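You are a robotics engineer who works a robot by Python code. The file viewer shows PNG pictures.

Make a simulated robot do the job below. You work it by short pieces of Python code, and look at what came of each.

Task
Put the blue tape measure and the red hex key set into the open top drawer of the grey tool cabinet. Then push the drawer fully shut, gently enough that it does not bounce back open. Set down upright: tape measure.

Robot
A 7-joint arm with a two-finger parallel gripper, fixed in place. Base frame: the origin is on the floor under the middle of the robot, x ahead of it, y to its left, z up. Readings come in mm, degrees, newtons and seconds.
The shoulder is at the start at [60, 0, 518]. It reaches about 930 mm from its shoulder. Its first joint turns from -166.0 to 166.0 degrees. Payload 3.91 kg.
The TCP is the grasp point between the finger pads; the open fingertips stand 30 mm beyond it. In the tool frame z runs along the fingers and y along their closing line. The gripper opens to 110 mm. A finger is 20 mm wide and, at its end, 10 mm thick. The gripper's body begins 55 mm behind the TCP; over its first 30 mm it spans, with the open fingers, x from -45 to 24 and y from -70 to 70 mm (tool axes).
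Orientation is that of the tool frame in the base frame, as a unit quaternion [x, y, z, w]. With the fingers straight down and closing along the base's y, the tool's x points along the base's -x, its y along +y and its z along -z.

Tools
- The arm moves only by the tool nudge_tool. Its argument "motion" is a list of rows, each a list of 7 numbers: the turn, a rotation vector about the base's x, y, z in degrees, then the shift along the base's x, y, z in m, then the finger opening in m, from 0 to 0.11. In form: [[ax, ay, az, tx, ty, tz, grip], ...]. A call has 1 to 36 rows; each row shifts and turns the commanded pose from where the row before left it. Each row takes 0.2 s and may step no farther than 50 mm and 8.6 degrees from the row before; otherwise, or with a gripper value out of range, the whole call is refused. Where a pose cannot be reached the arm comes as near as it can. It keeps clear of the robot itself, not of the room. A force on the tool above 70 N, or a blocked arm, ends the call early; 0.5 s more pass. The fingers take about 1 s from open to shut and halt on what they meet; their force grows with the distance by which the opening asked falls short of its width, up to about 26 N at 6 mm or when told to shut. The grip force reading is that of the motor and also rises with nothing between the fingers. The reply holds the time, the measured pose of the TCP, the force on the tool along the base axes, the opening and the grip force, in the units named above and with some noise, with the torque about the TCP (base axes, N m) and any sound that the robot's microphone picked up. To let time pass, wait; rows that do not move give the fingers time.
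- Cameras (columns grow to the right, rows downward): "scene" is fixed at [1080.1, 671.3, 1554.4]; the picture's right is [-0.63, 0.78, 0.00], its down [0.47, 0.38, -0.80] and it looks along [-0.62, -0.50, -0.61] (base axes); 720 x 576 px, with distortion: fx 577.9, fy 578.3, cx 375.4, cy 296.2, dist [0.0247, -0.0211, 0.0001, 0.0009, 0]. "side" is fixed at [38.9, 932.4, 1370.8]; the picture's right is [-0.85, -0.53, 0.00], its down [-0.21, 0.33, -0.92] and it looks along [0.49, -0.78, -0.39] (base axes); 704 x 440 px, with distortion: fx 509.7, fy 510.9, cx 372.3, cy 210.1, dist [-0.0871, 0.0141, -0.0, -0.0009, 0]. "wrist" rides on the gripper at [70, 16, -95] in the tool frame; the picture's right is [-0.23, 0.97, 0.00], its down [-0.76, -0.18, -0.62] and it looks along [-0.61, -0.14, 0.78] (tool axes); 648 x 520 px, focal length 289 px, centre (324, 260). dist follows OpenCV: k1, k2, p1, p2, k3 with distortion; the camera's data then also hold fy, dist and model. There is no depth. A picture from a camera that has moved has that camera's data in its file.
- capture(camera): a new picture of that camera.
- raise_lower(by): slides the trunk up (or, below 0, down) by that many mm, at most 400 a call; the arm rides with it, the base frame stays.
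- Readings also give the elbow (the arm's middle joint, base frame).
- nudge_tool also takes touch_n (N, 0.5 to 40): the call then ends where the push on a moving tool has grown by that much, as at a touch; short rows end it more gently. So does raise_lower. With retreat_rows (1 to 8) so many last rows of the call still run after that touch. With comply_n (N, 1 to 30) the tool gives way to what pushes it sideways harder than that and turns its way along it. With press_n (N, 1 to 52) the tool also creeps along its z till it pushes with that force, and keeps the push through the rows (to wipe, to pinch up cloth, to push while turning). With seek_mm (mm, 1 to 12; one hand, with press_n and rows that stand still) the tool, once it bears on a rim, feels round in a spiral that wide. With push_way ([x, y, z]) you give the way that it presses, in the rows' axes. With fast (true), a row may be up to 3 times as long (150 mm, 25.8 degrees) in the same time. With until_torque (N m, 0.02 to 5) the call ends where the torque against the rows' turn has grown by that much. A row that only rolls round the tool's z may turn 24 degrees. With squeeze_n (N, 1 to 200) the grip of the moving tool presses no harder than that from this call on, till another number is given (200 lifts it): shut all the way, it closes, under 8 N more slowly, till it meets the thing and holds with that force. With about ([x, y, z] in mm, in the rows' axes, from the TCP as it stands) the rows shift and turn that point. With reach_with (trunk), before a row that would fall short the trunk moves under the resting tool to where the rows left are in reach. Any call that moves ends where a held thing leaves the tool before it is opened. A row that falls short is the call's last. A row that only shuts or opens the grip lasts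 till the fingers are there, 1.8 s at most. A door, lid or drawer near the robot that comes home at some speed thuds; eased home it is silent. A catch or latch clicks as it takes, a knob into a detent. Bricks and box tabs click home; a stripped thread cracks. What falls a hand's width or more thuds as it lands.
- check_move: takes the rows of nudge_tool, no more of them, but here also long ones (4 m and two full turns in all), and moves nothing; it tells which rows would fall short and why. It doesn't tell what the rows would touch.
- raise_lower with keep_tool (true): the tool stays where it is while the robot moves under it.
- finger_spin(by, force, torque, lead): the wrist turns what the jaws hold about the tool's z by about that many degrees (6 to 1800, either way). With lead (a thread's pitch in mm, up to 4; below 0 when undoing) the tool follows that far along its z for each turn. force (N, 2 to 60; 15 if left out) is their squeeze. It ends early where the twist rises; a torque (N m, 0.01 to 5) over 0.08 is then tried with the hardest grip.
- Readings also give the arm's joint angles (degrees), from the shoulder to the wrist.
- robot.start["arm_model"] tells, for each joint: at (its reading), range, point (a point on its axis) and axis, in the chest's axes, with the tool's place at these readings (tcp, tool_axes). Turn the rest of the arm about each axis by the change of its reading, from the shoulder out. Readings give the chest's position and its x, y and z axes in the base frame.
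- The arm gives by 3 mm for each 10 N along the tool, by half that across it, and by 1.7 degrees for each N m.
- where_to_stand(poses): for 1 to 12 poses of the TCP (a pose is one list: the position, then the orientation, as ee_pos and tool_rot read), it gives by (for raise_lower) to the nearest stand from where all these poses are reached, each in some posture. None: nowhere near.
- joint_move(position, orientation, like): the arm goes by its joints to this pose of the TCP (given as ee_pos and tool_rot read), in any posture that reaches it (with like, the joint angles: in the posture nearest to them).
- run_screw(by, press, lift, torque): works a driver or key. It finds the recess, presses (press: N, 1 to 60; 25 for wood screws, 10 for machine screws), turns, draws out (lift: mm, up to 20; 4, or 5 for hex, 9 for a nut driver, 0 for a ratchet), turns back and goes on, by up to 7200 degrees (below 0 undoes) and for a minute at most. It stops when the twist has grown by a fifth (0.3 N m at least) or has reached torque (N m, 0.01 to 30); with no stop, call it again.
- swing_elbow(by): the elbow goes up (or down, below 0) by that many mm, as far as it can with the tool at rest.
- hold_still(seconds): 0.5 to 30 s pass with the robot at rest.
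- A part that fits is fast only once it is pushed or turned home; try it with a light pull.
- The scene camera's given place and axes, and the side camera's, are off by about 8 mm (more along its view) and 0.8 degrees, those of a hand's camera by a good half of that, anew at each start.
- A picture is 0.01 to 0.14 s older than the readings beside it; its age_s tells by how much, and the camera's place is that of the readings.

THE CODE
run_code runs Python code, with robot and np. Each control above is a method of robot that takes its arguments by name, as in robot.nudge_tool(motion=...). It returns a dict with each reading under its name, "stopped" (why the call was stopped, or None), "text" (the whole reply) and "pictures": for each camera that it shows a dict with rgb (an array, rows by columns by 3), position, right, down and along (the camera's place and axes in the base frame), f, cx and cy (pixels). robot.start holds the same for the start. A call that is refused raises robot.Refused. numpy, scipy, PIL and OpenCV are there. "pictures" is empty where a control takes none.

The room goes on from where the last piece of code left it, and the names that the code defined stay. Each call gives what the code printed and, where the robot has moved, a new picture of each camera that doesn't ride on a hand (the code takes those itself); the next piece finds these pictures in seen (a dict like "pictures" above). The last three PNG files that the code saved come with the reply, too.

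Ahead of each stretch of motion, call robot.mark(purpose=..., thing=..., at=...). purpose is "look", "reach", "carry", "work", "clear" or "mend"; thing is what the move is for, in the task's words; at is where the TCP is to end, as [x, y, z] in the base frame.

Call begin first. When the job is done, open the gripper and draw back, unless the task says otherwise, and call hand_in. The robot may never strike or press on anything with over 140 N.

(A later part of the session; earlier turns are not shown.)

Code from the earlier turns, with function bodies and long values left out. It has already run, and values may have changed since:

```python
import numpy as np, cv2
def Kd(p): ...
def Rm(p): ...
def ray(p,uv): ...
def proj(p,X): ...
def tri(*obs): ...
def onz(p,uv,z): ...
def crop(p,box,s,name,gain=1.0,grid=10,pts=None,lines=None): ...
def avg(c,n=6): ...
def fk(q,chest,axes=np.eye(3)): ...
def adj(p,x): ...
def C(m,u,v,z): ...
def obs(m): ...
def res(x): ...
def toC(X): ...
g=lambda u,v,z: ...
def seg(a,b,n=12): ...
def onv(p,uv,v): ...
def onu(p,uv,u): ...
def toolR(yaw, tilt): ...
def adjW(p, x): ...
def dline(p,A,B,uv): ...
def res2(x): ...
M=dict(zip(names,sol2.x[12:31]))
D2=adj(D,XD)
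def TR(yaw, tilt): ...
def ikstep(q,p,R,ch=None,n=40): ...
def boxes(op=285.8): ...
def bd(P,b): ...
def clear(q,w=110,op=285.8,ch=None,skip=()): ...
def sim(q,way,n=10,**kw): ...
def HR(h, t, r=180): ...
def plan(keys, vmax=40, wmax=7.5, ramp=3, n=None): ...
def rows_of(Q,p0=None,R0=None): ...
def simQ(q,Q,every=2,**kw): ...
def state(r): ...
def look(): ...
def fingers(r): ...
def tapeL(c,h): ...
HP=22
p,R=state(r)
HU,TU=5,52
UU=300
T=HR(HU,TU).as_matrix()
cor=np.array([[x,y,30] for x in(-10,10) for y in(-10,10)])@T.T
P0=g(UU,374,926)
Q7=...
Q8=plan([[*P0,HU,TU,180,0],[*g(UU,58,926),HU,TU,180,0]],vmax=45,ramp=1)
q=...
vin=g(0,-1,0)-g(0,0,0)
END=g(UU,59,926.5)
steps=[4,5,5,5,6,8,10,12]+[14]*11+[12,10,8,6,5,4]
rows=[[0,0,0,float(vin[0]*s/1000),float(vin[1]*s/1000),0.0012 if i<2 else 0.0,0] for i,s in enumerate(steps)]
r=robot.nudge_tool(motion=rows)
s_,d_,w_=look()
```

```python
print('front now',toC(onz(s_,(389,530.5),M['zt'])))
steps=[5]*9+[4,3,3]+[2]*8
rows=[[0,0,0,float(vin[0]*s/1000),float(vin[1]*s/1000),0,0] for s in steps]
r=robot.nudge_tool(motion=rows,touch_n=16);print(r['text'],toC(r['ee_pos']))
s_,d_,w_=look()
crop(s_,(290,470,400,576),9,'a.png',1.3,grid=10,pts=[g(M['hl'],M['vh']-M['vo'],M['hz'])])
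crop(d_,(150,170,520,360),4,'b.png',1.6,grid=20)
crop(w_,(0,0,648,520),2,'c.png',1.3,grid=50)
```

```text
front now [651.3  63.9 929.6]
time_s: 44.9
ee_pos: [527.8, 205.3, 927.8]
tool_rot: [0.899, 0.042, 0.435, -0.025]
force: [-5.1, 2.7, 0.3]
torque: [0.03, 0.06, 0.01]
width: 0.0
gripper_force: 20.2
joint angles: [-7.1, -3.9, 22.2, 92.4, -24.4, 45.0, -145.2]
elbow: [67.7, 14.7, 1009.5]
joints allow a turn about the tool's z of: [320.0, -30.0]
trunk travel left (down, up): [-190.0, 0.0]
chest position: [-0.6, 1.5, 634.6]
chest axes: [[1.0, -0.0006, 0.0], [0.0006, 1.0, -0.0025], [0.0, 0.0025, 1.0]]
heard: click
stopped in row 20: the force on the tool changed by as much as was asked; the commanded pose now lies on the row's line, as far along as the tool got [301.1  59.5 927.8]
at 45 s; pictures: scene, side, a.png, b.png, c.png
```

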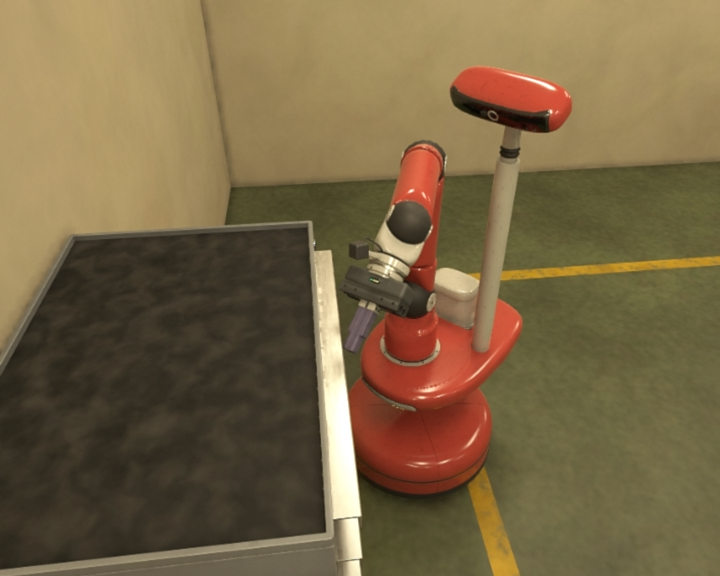

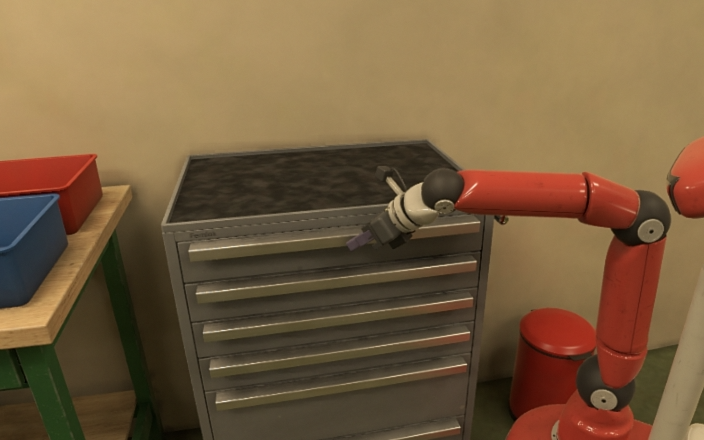

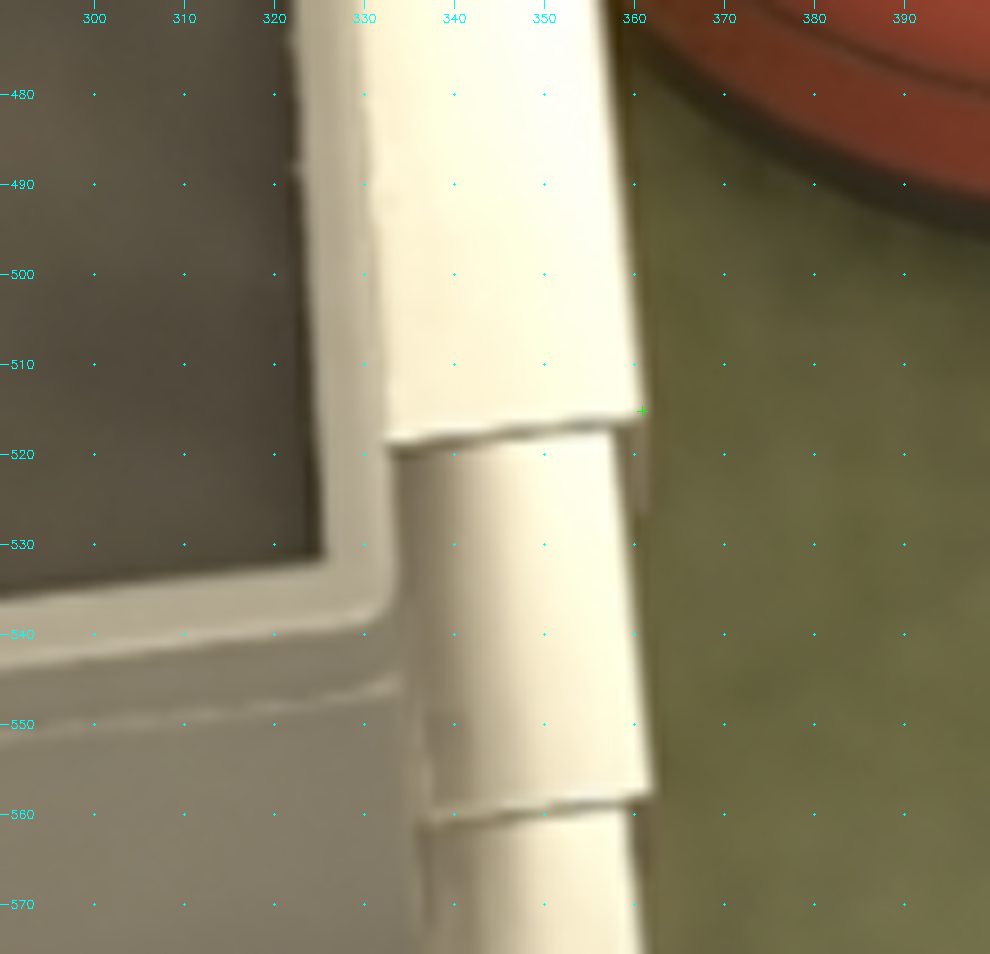

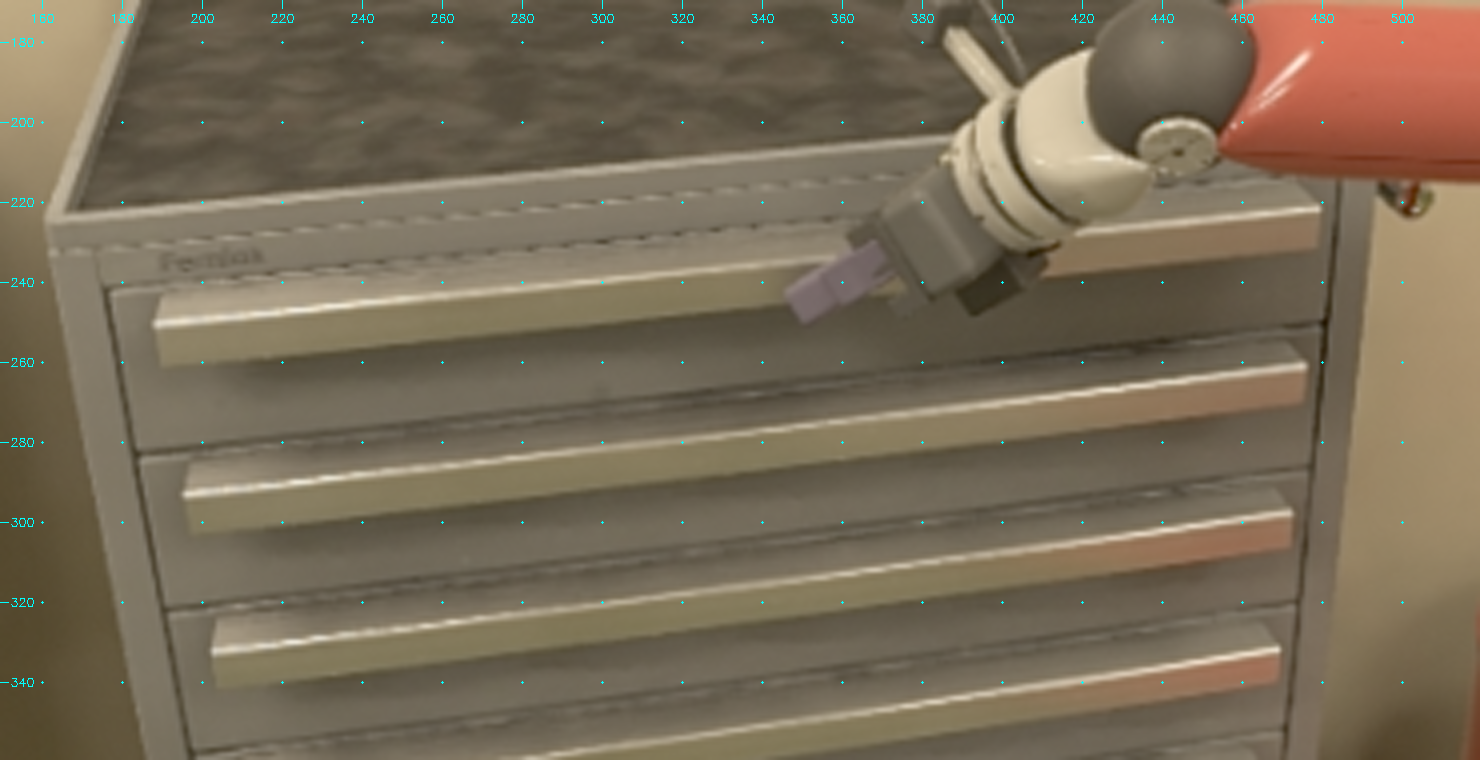

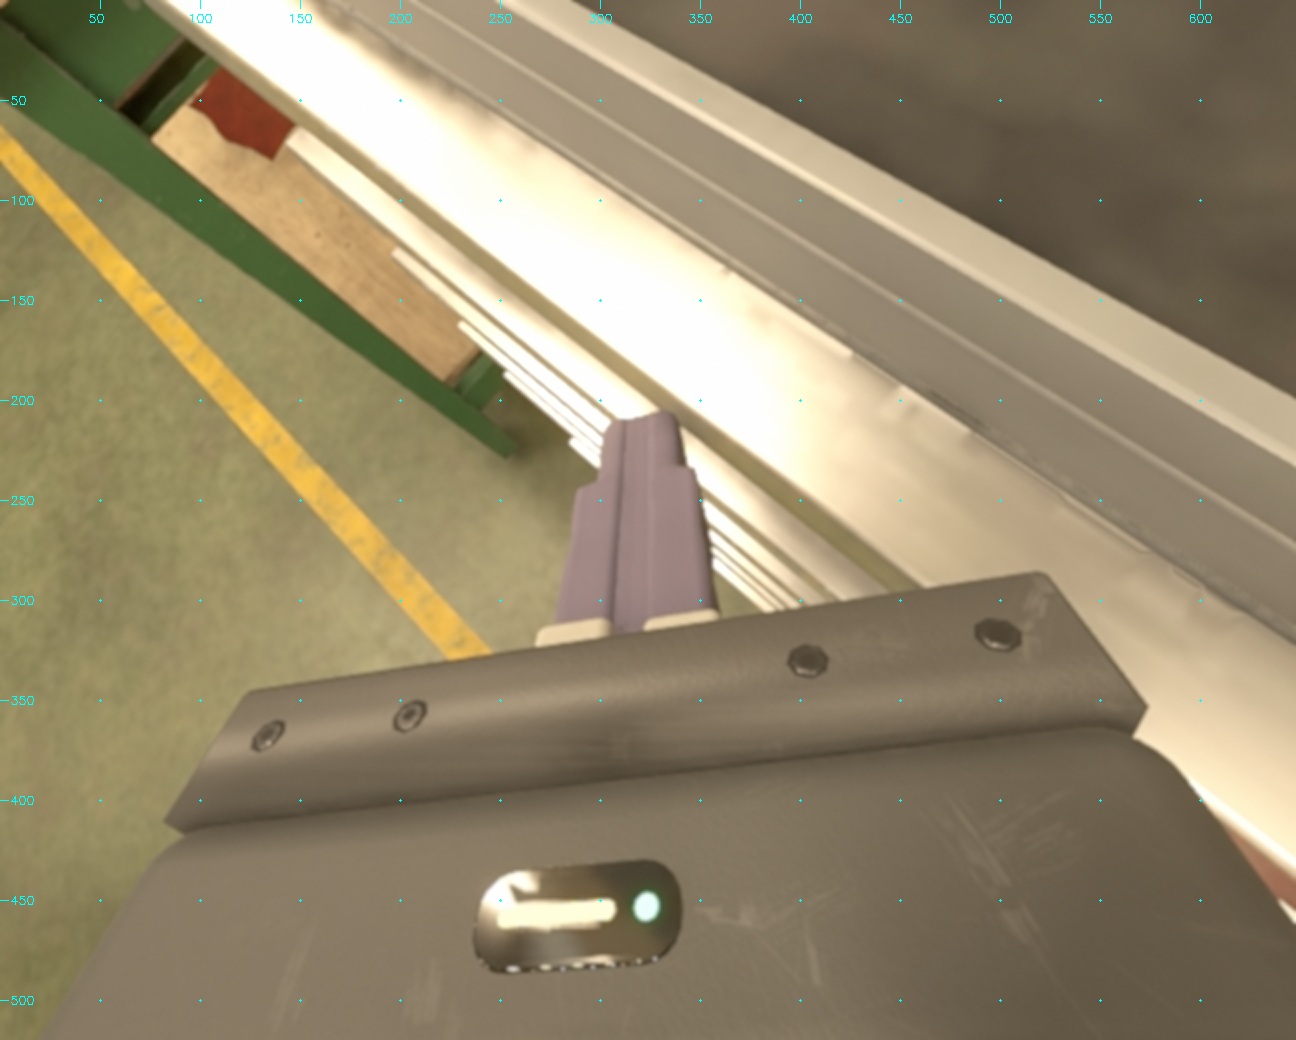

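```python
p,R=state(r);OUT=g(280,195,965)
robot.mark(purpose='clear',thing='top drawer',at=[float(x) for x in OUT])
Q9=plan([[*p,HU,TU,180,0],[*g(297,90,934),HU,TU,180,0],[*OUT,HU,TU,180,100]],vmax=25,ramp=2)
print(np.c_[toC(Q9[:,:3]),Q9[:,6]])
rows=rows_of(Q9,p,R)
c=robot.check_move(motion=rows);print(c['text'])
if 'every row' in c['text']:
    r=robot.nudge_tool(motion=rows);print(r['text'])
s_,d_,w_=look()
crop(s_,(290,470,400,576),9,'a.png',1.3,grid=10,pts=[g(M['hl'],M['vh']-M['vo'],M['hz'])])
crop(d_,(150,170,520,360),4,'b.png',1.6,grid=20)
```

```text
[[301.1  59.5 927.8   0. ]
 [300.1  67.2 929.2   0. ]
 [298.1  82.6 932.3   0. ]
 [294.7 105.4 937.7   2.5]
 [291.3 128.1 943.7  14.7]
 [287.7 150.6 950.1  36. ]
 [283.9 172.9 957.2  64.8]
 [281.3 187.7 962.3  87.7]
 [280.  195.  965.  100. ]]
every row is in reach
time_s: 47.0
ee_pos: [419.1, 283.3, 963.8]
tool_rot: [0.896, 0.035, 0.442, -0.013]
force: [0.4, 0.6, 0.2]
torque: [-0.01, 0.01, -0.02]
width: 100.3
gripper_force: 0.0
joint angles: [-13.5, -8.2, 34.5, 89.6, -34.7, 60.8, -127.8]
elbow: [33.5, 16.1, 1013.8]
joints allow a turn about the tool's z of: [250.0, -40.0]
trunk travel left (down, up): [-190.0, 0.0]
chest position: [-0.5, 1.4, 634.6]
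chest axes: [[1.0, 0.0, -0.0003], [0.0, 1.0, -0.0022], [0.0003, 0.0022, 1.0]]
at 47 s; pictures: scene, side, a.png, b.png
```

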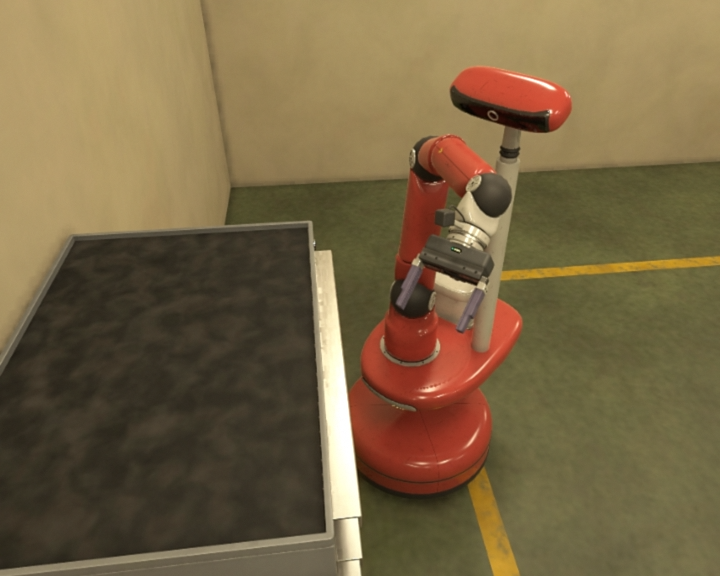

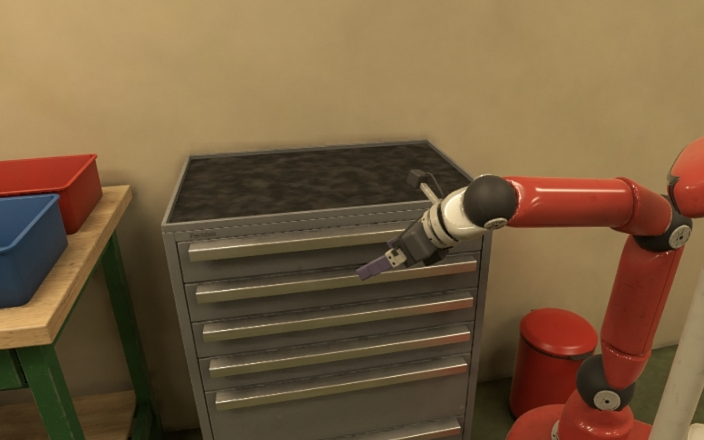

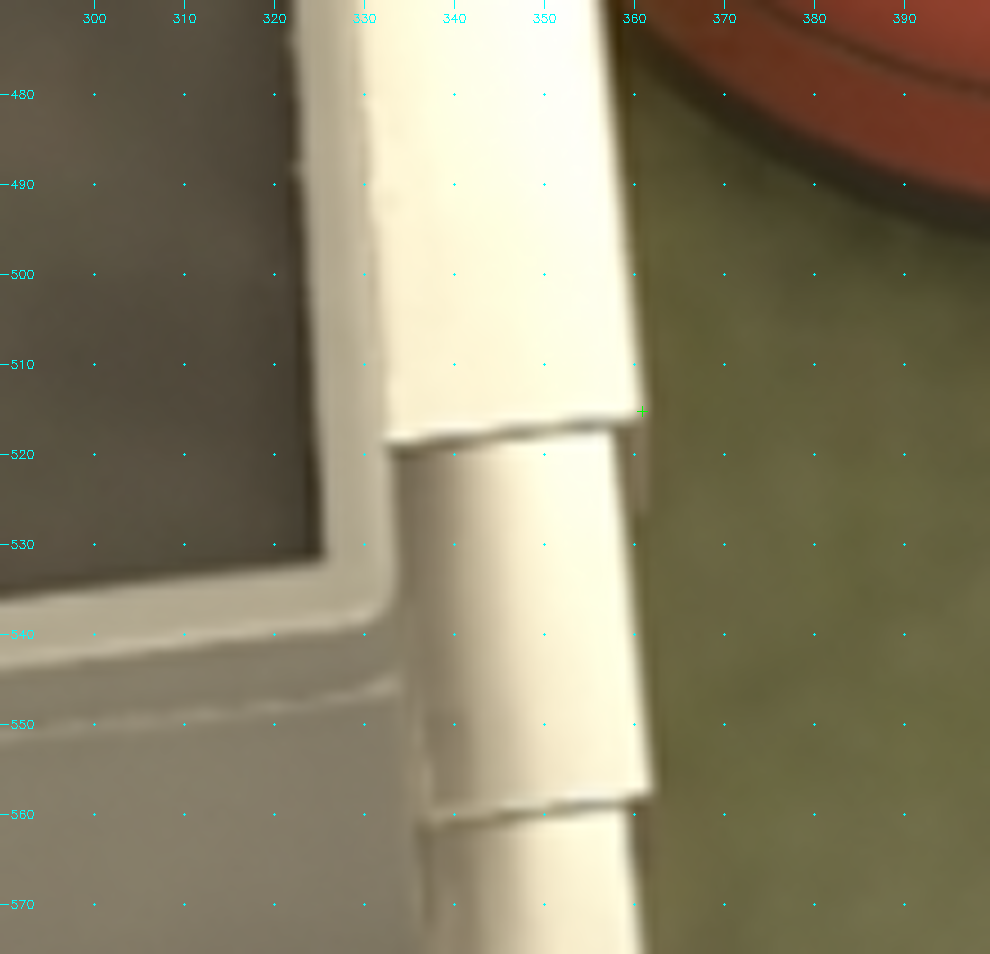

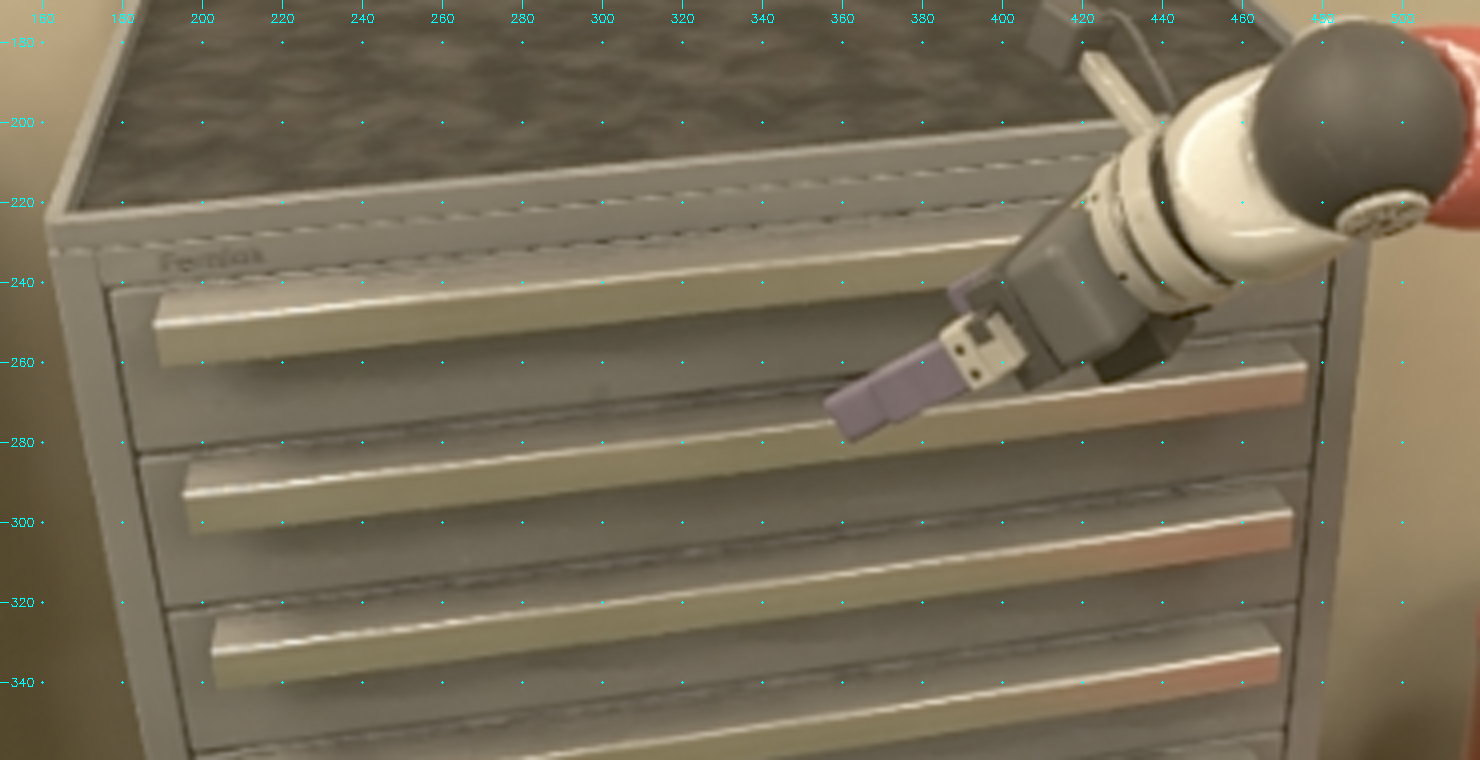

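Request:
hand_in()

```text
Handed in.
```

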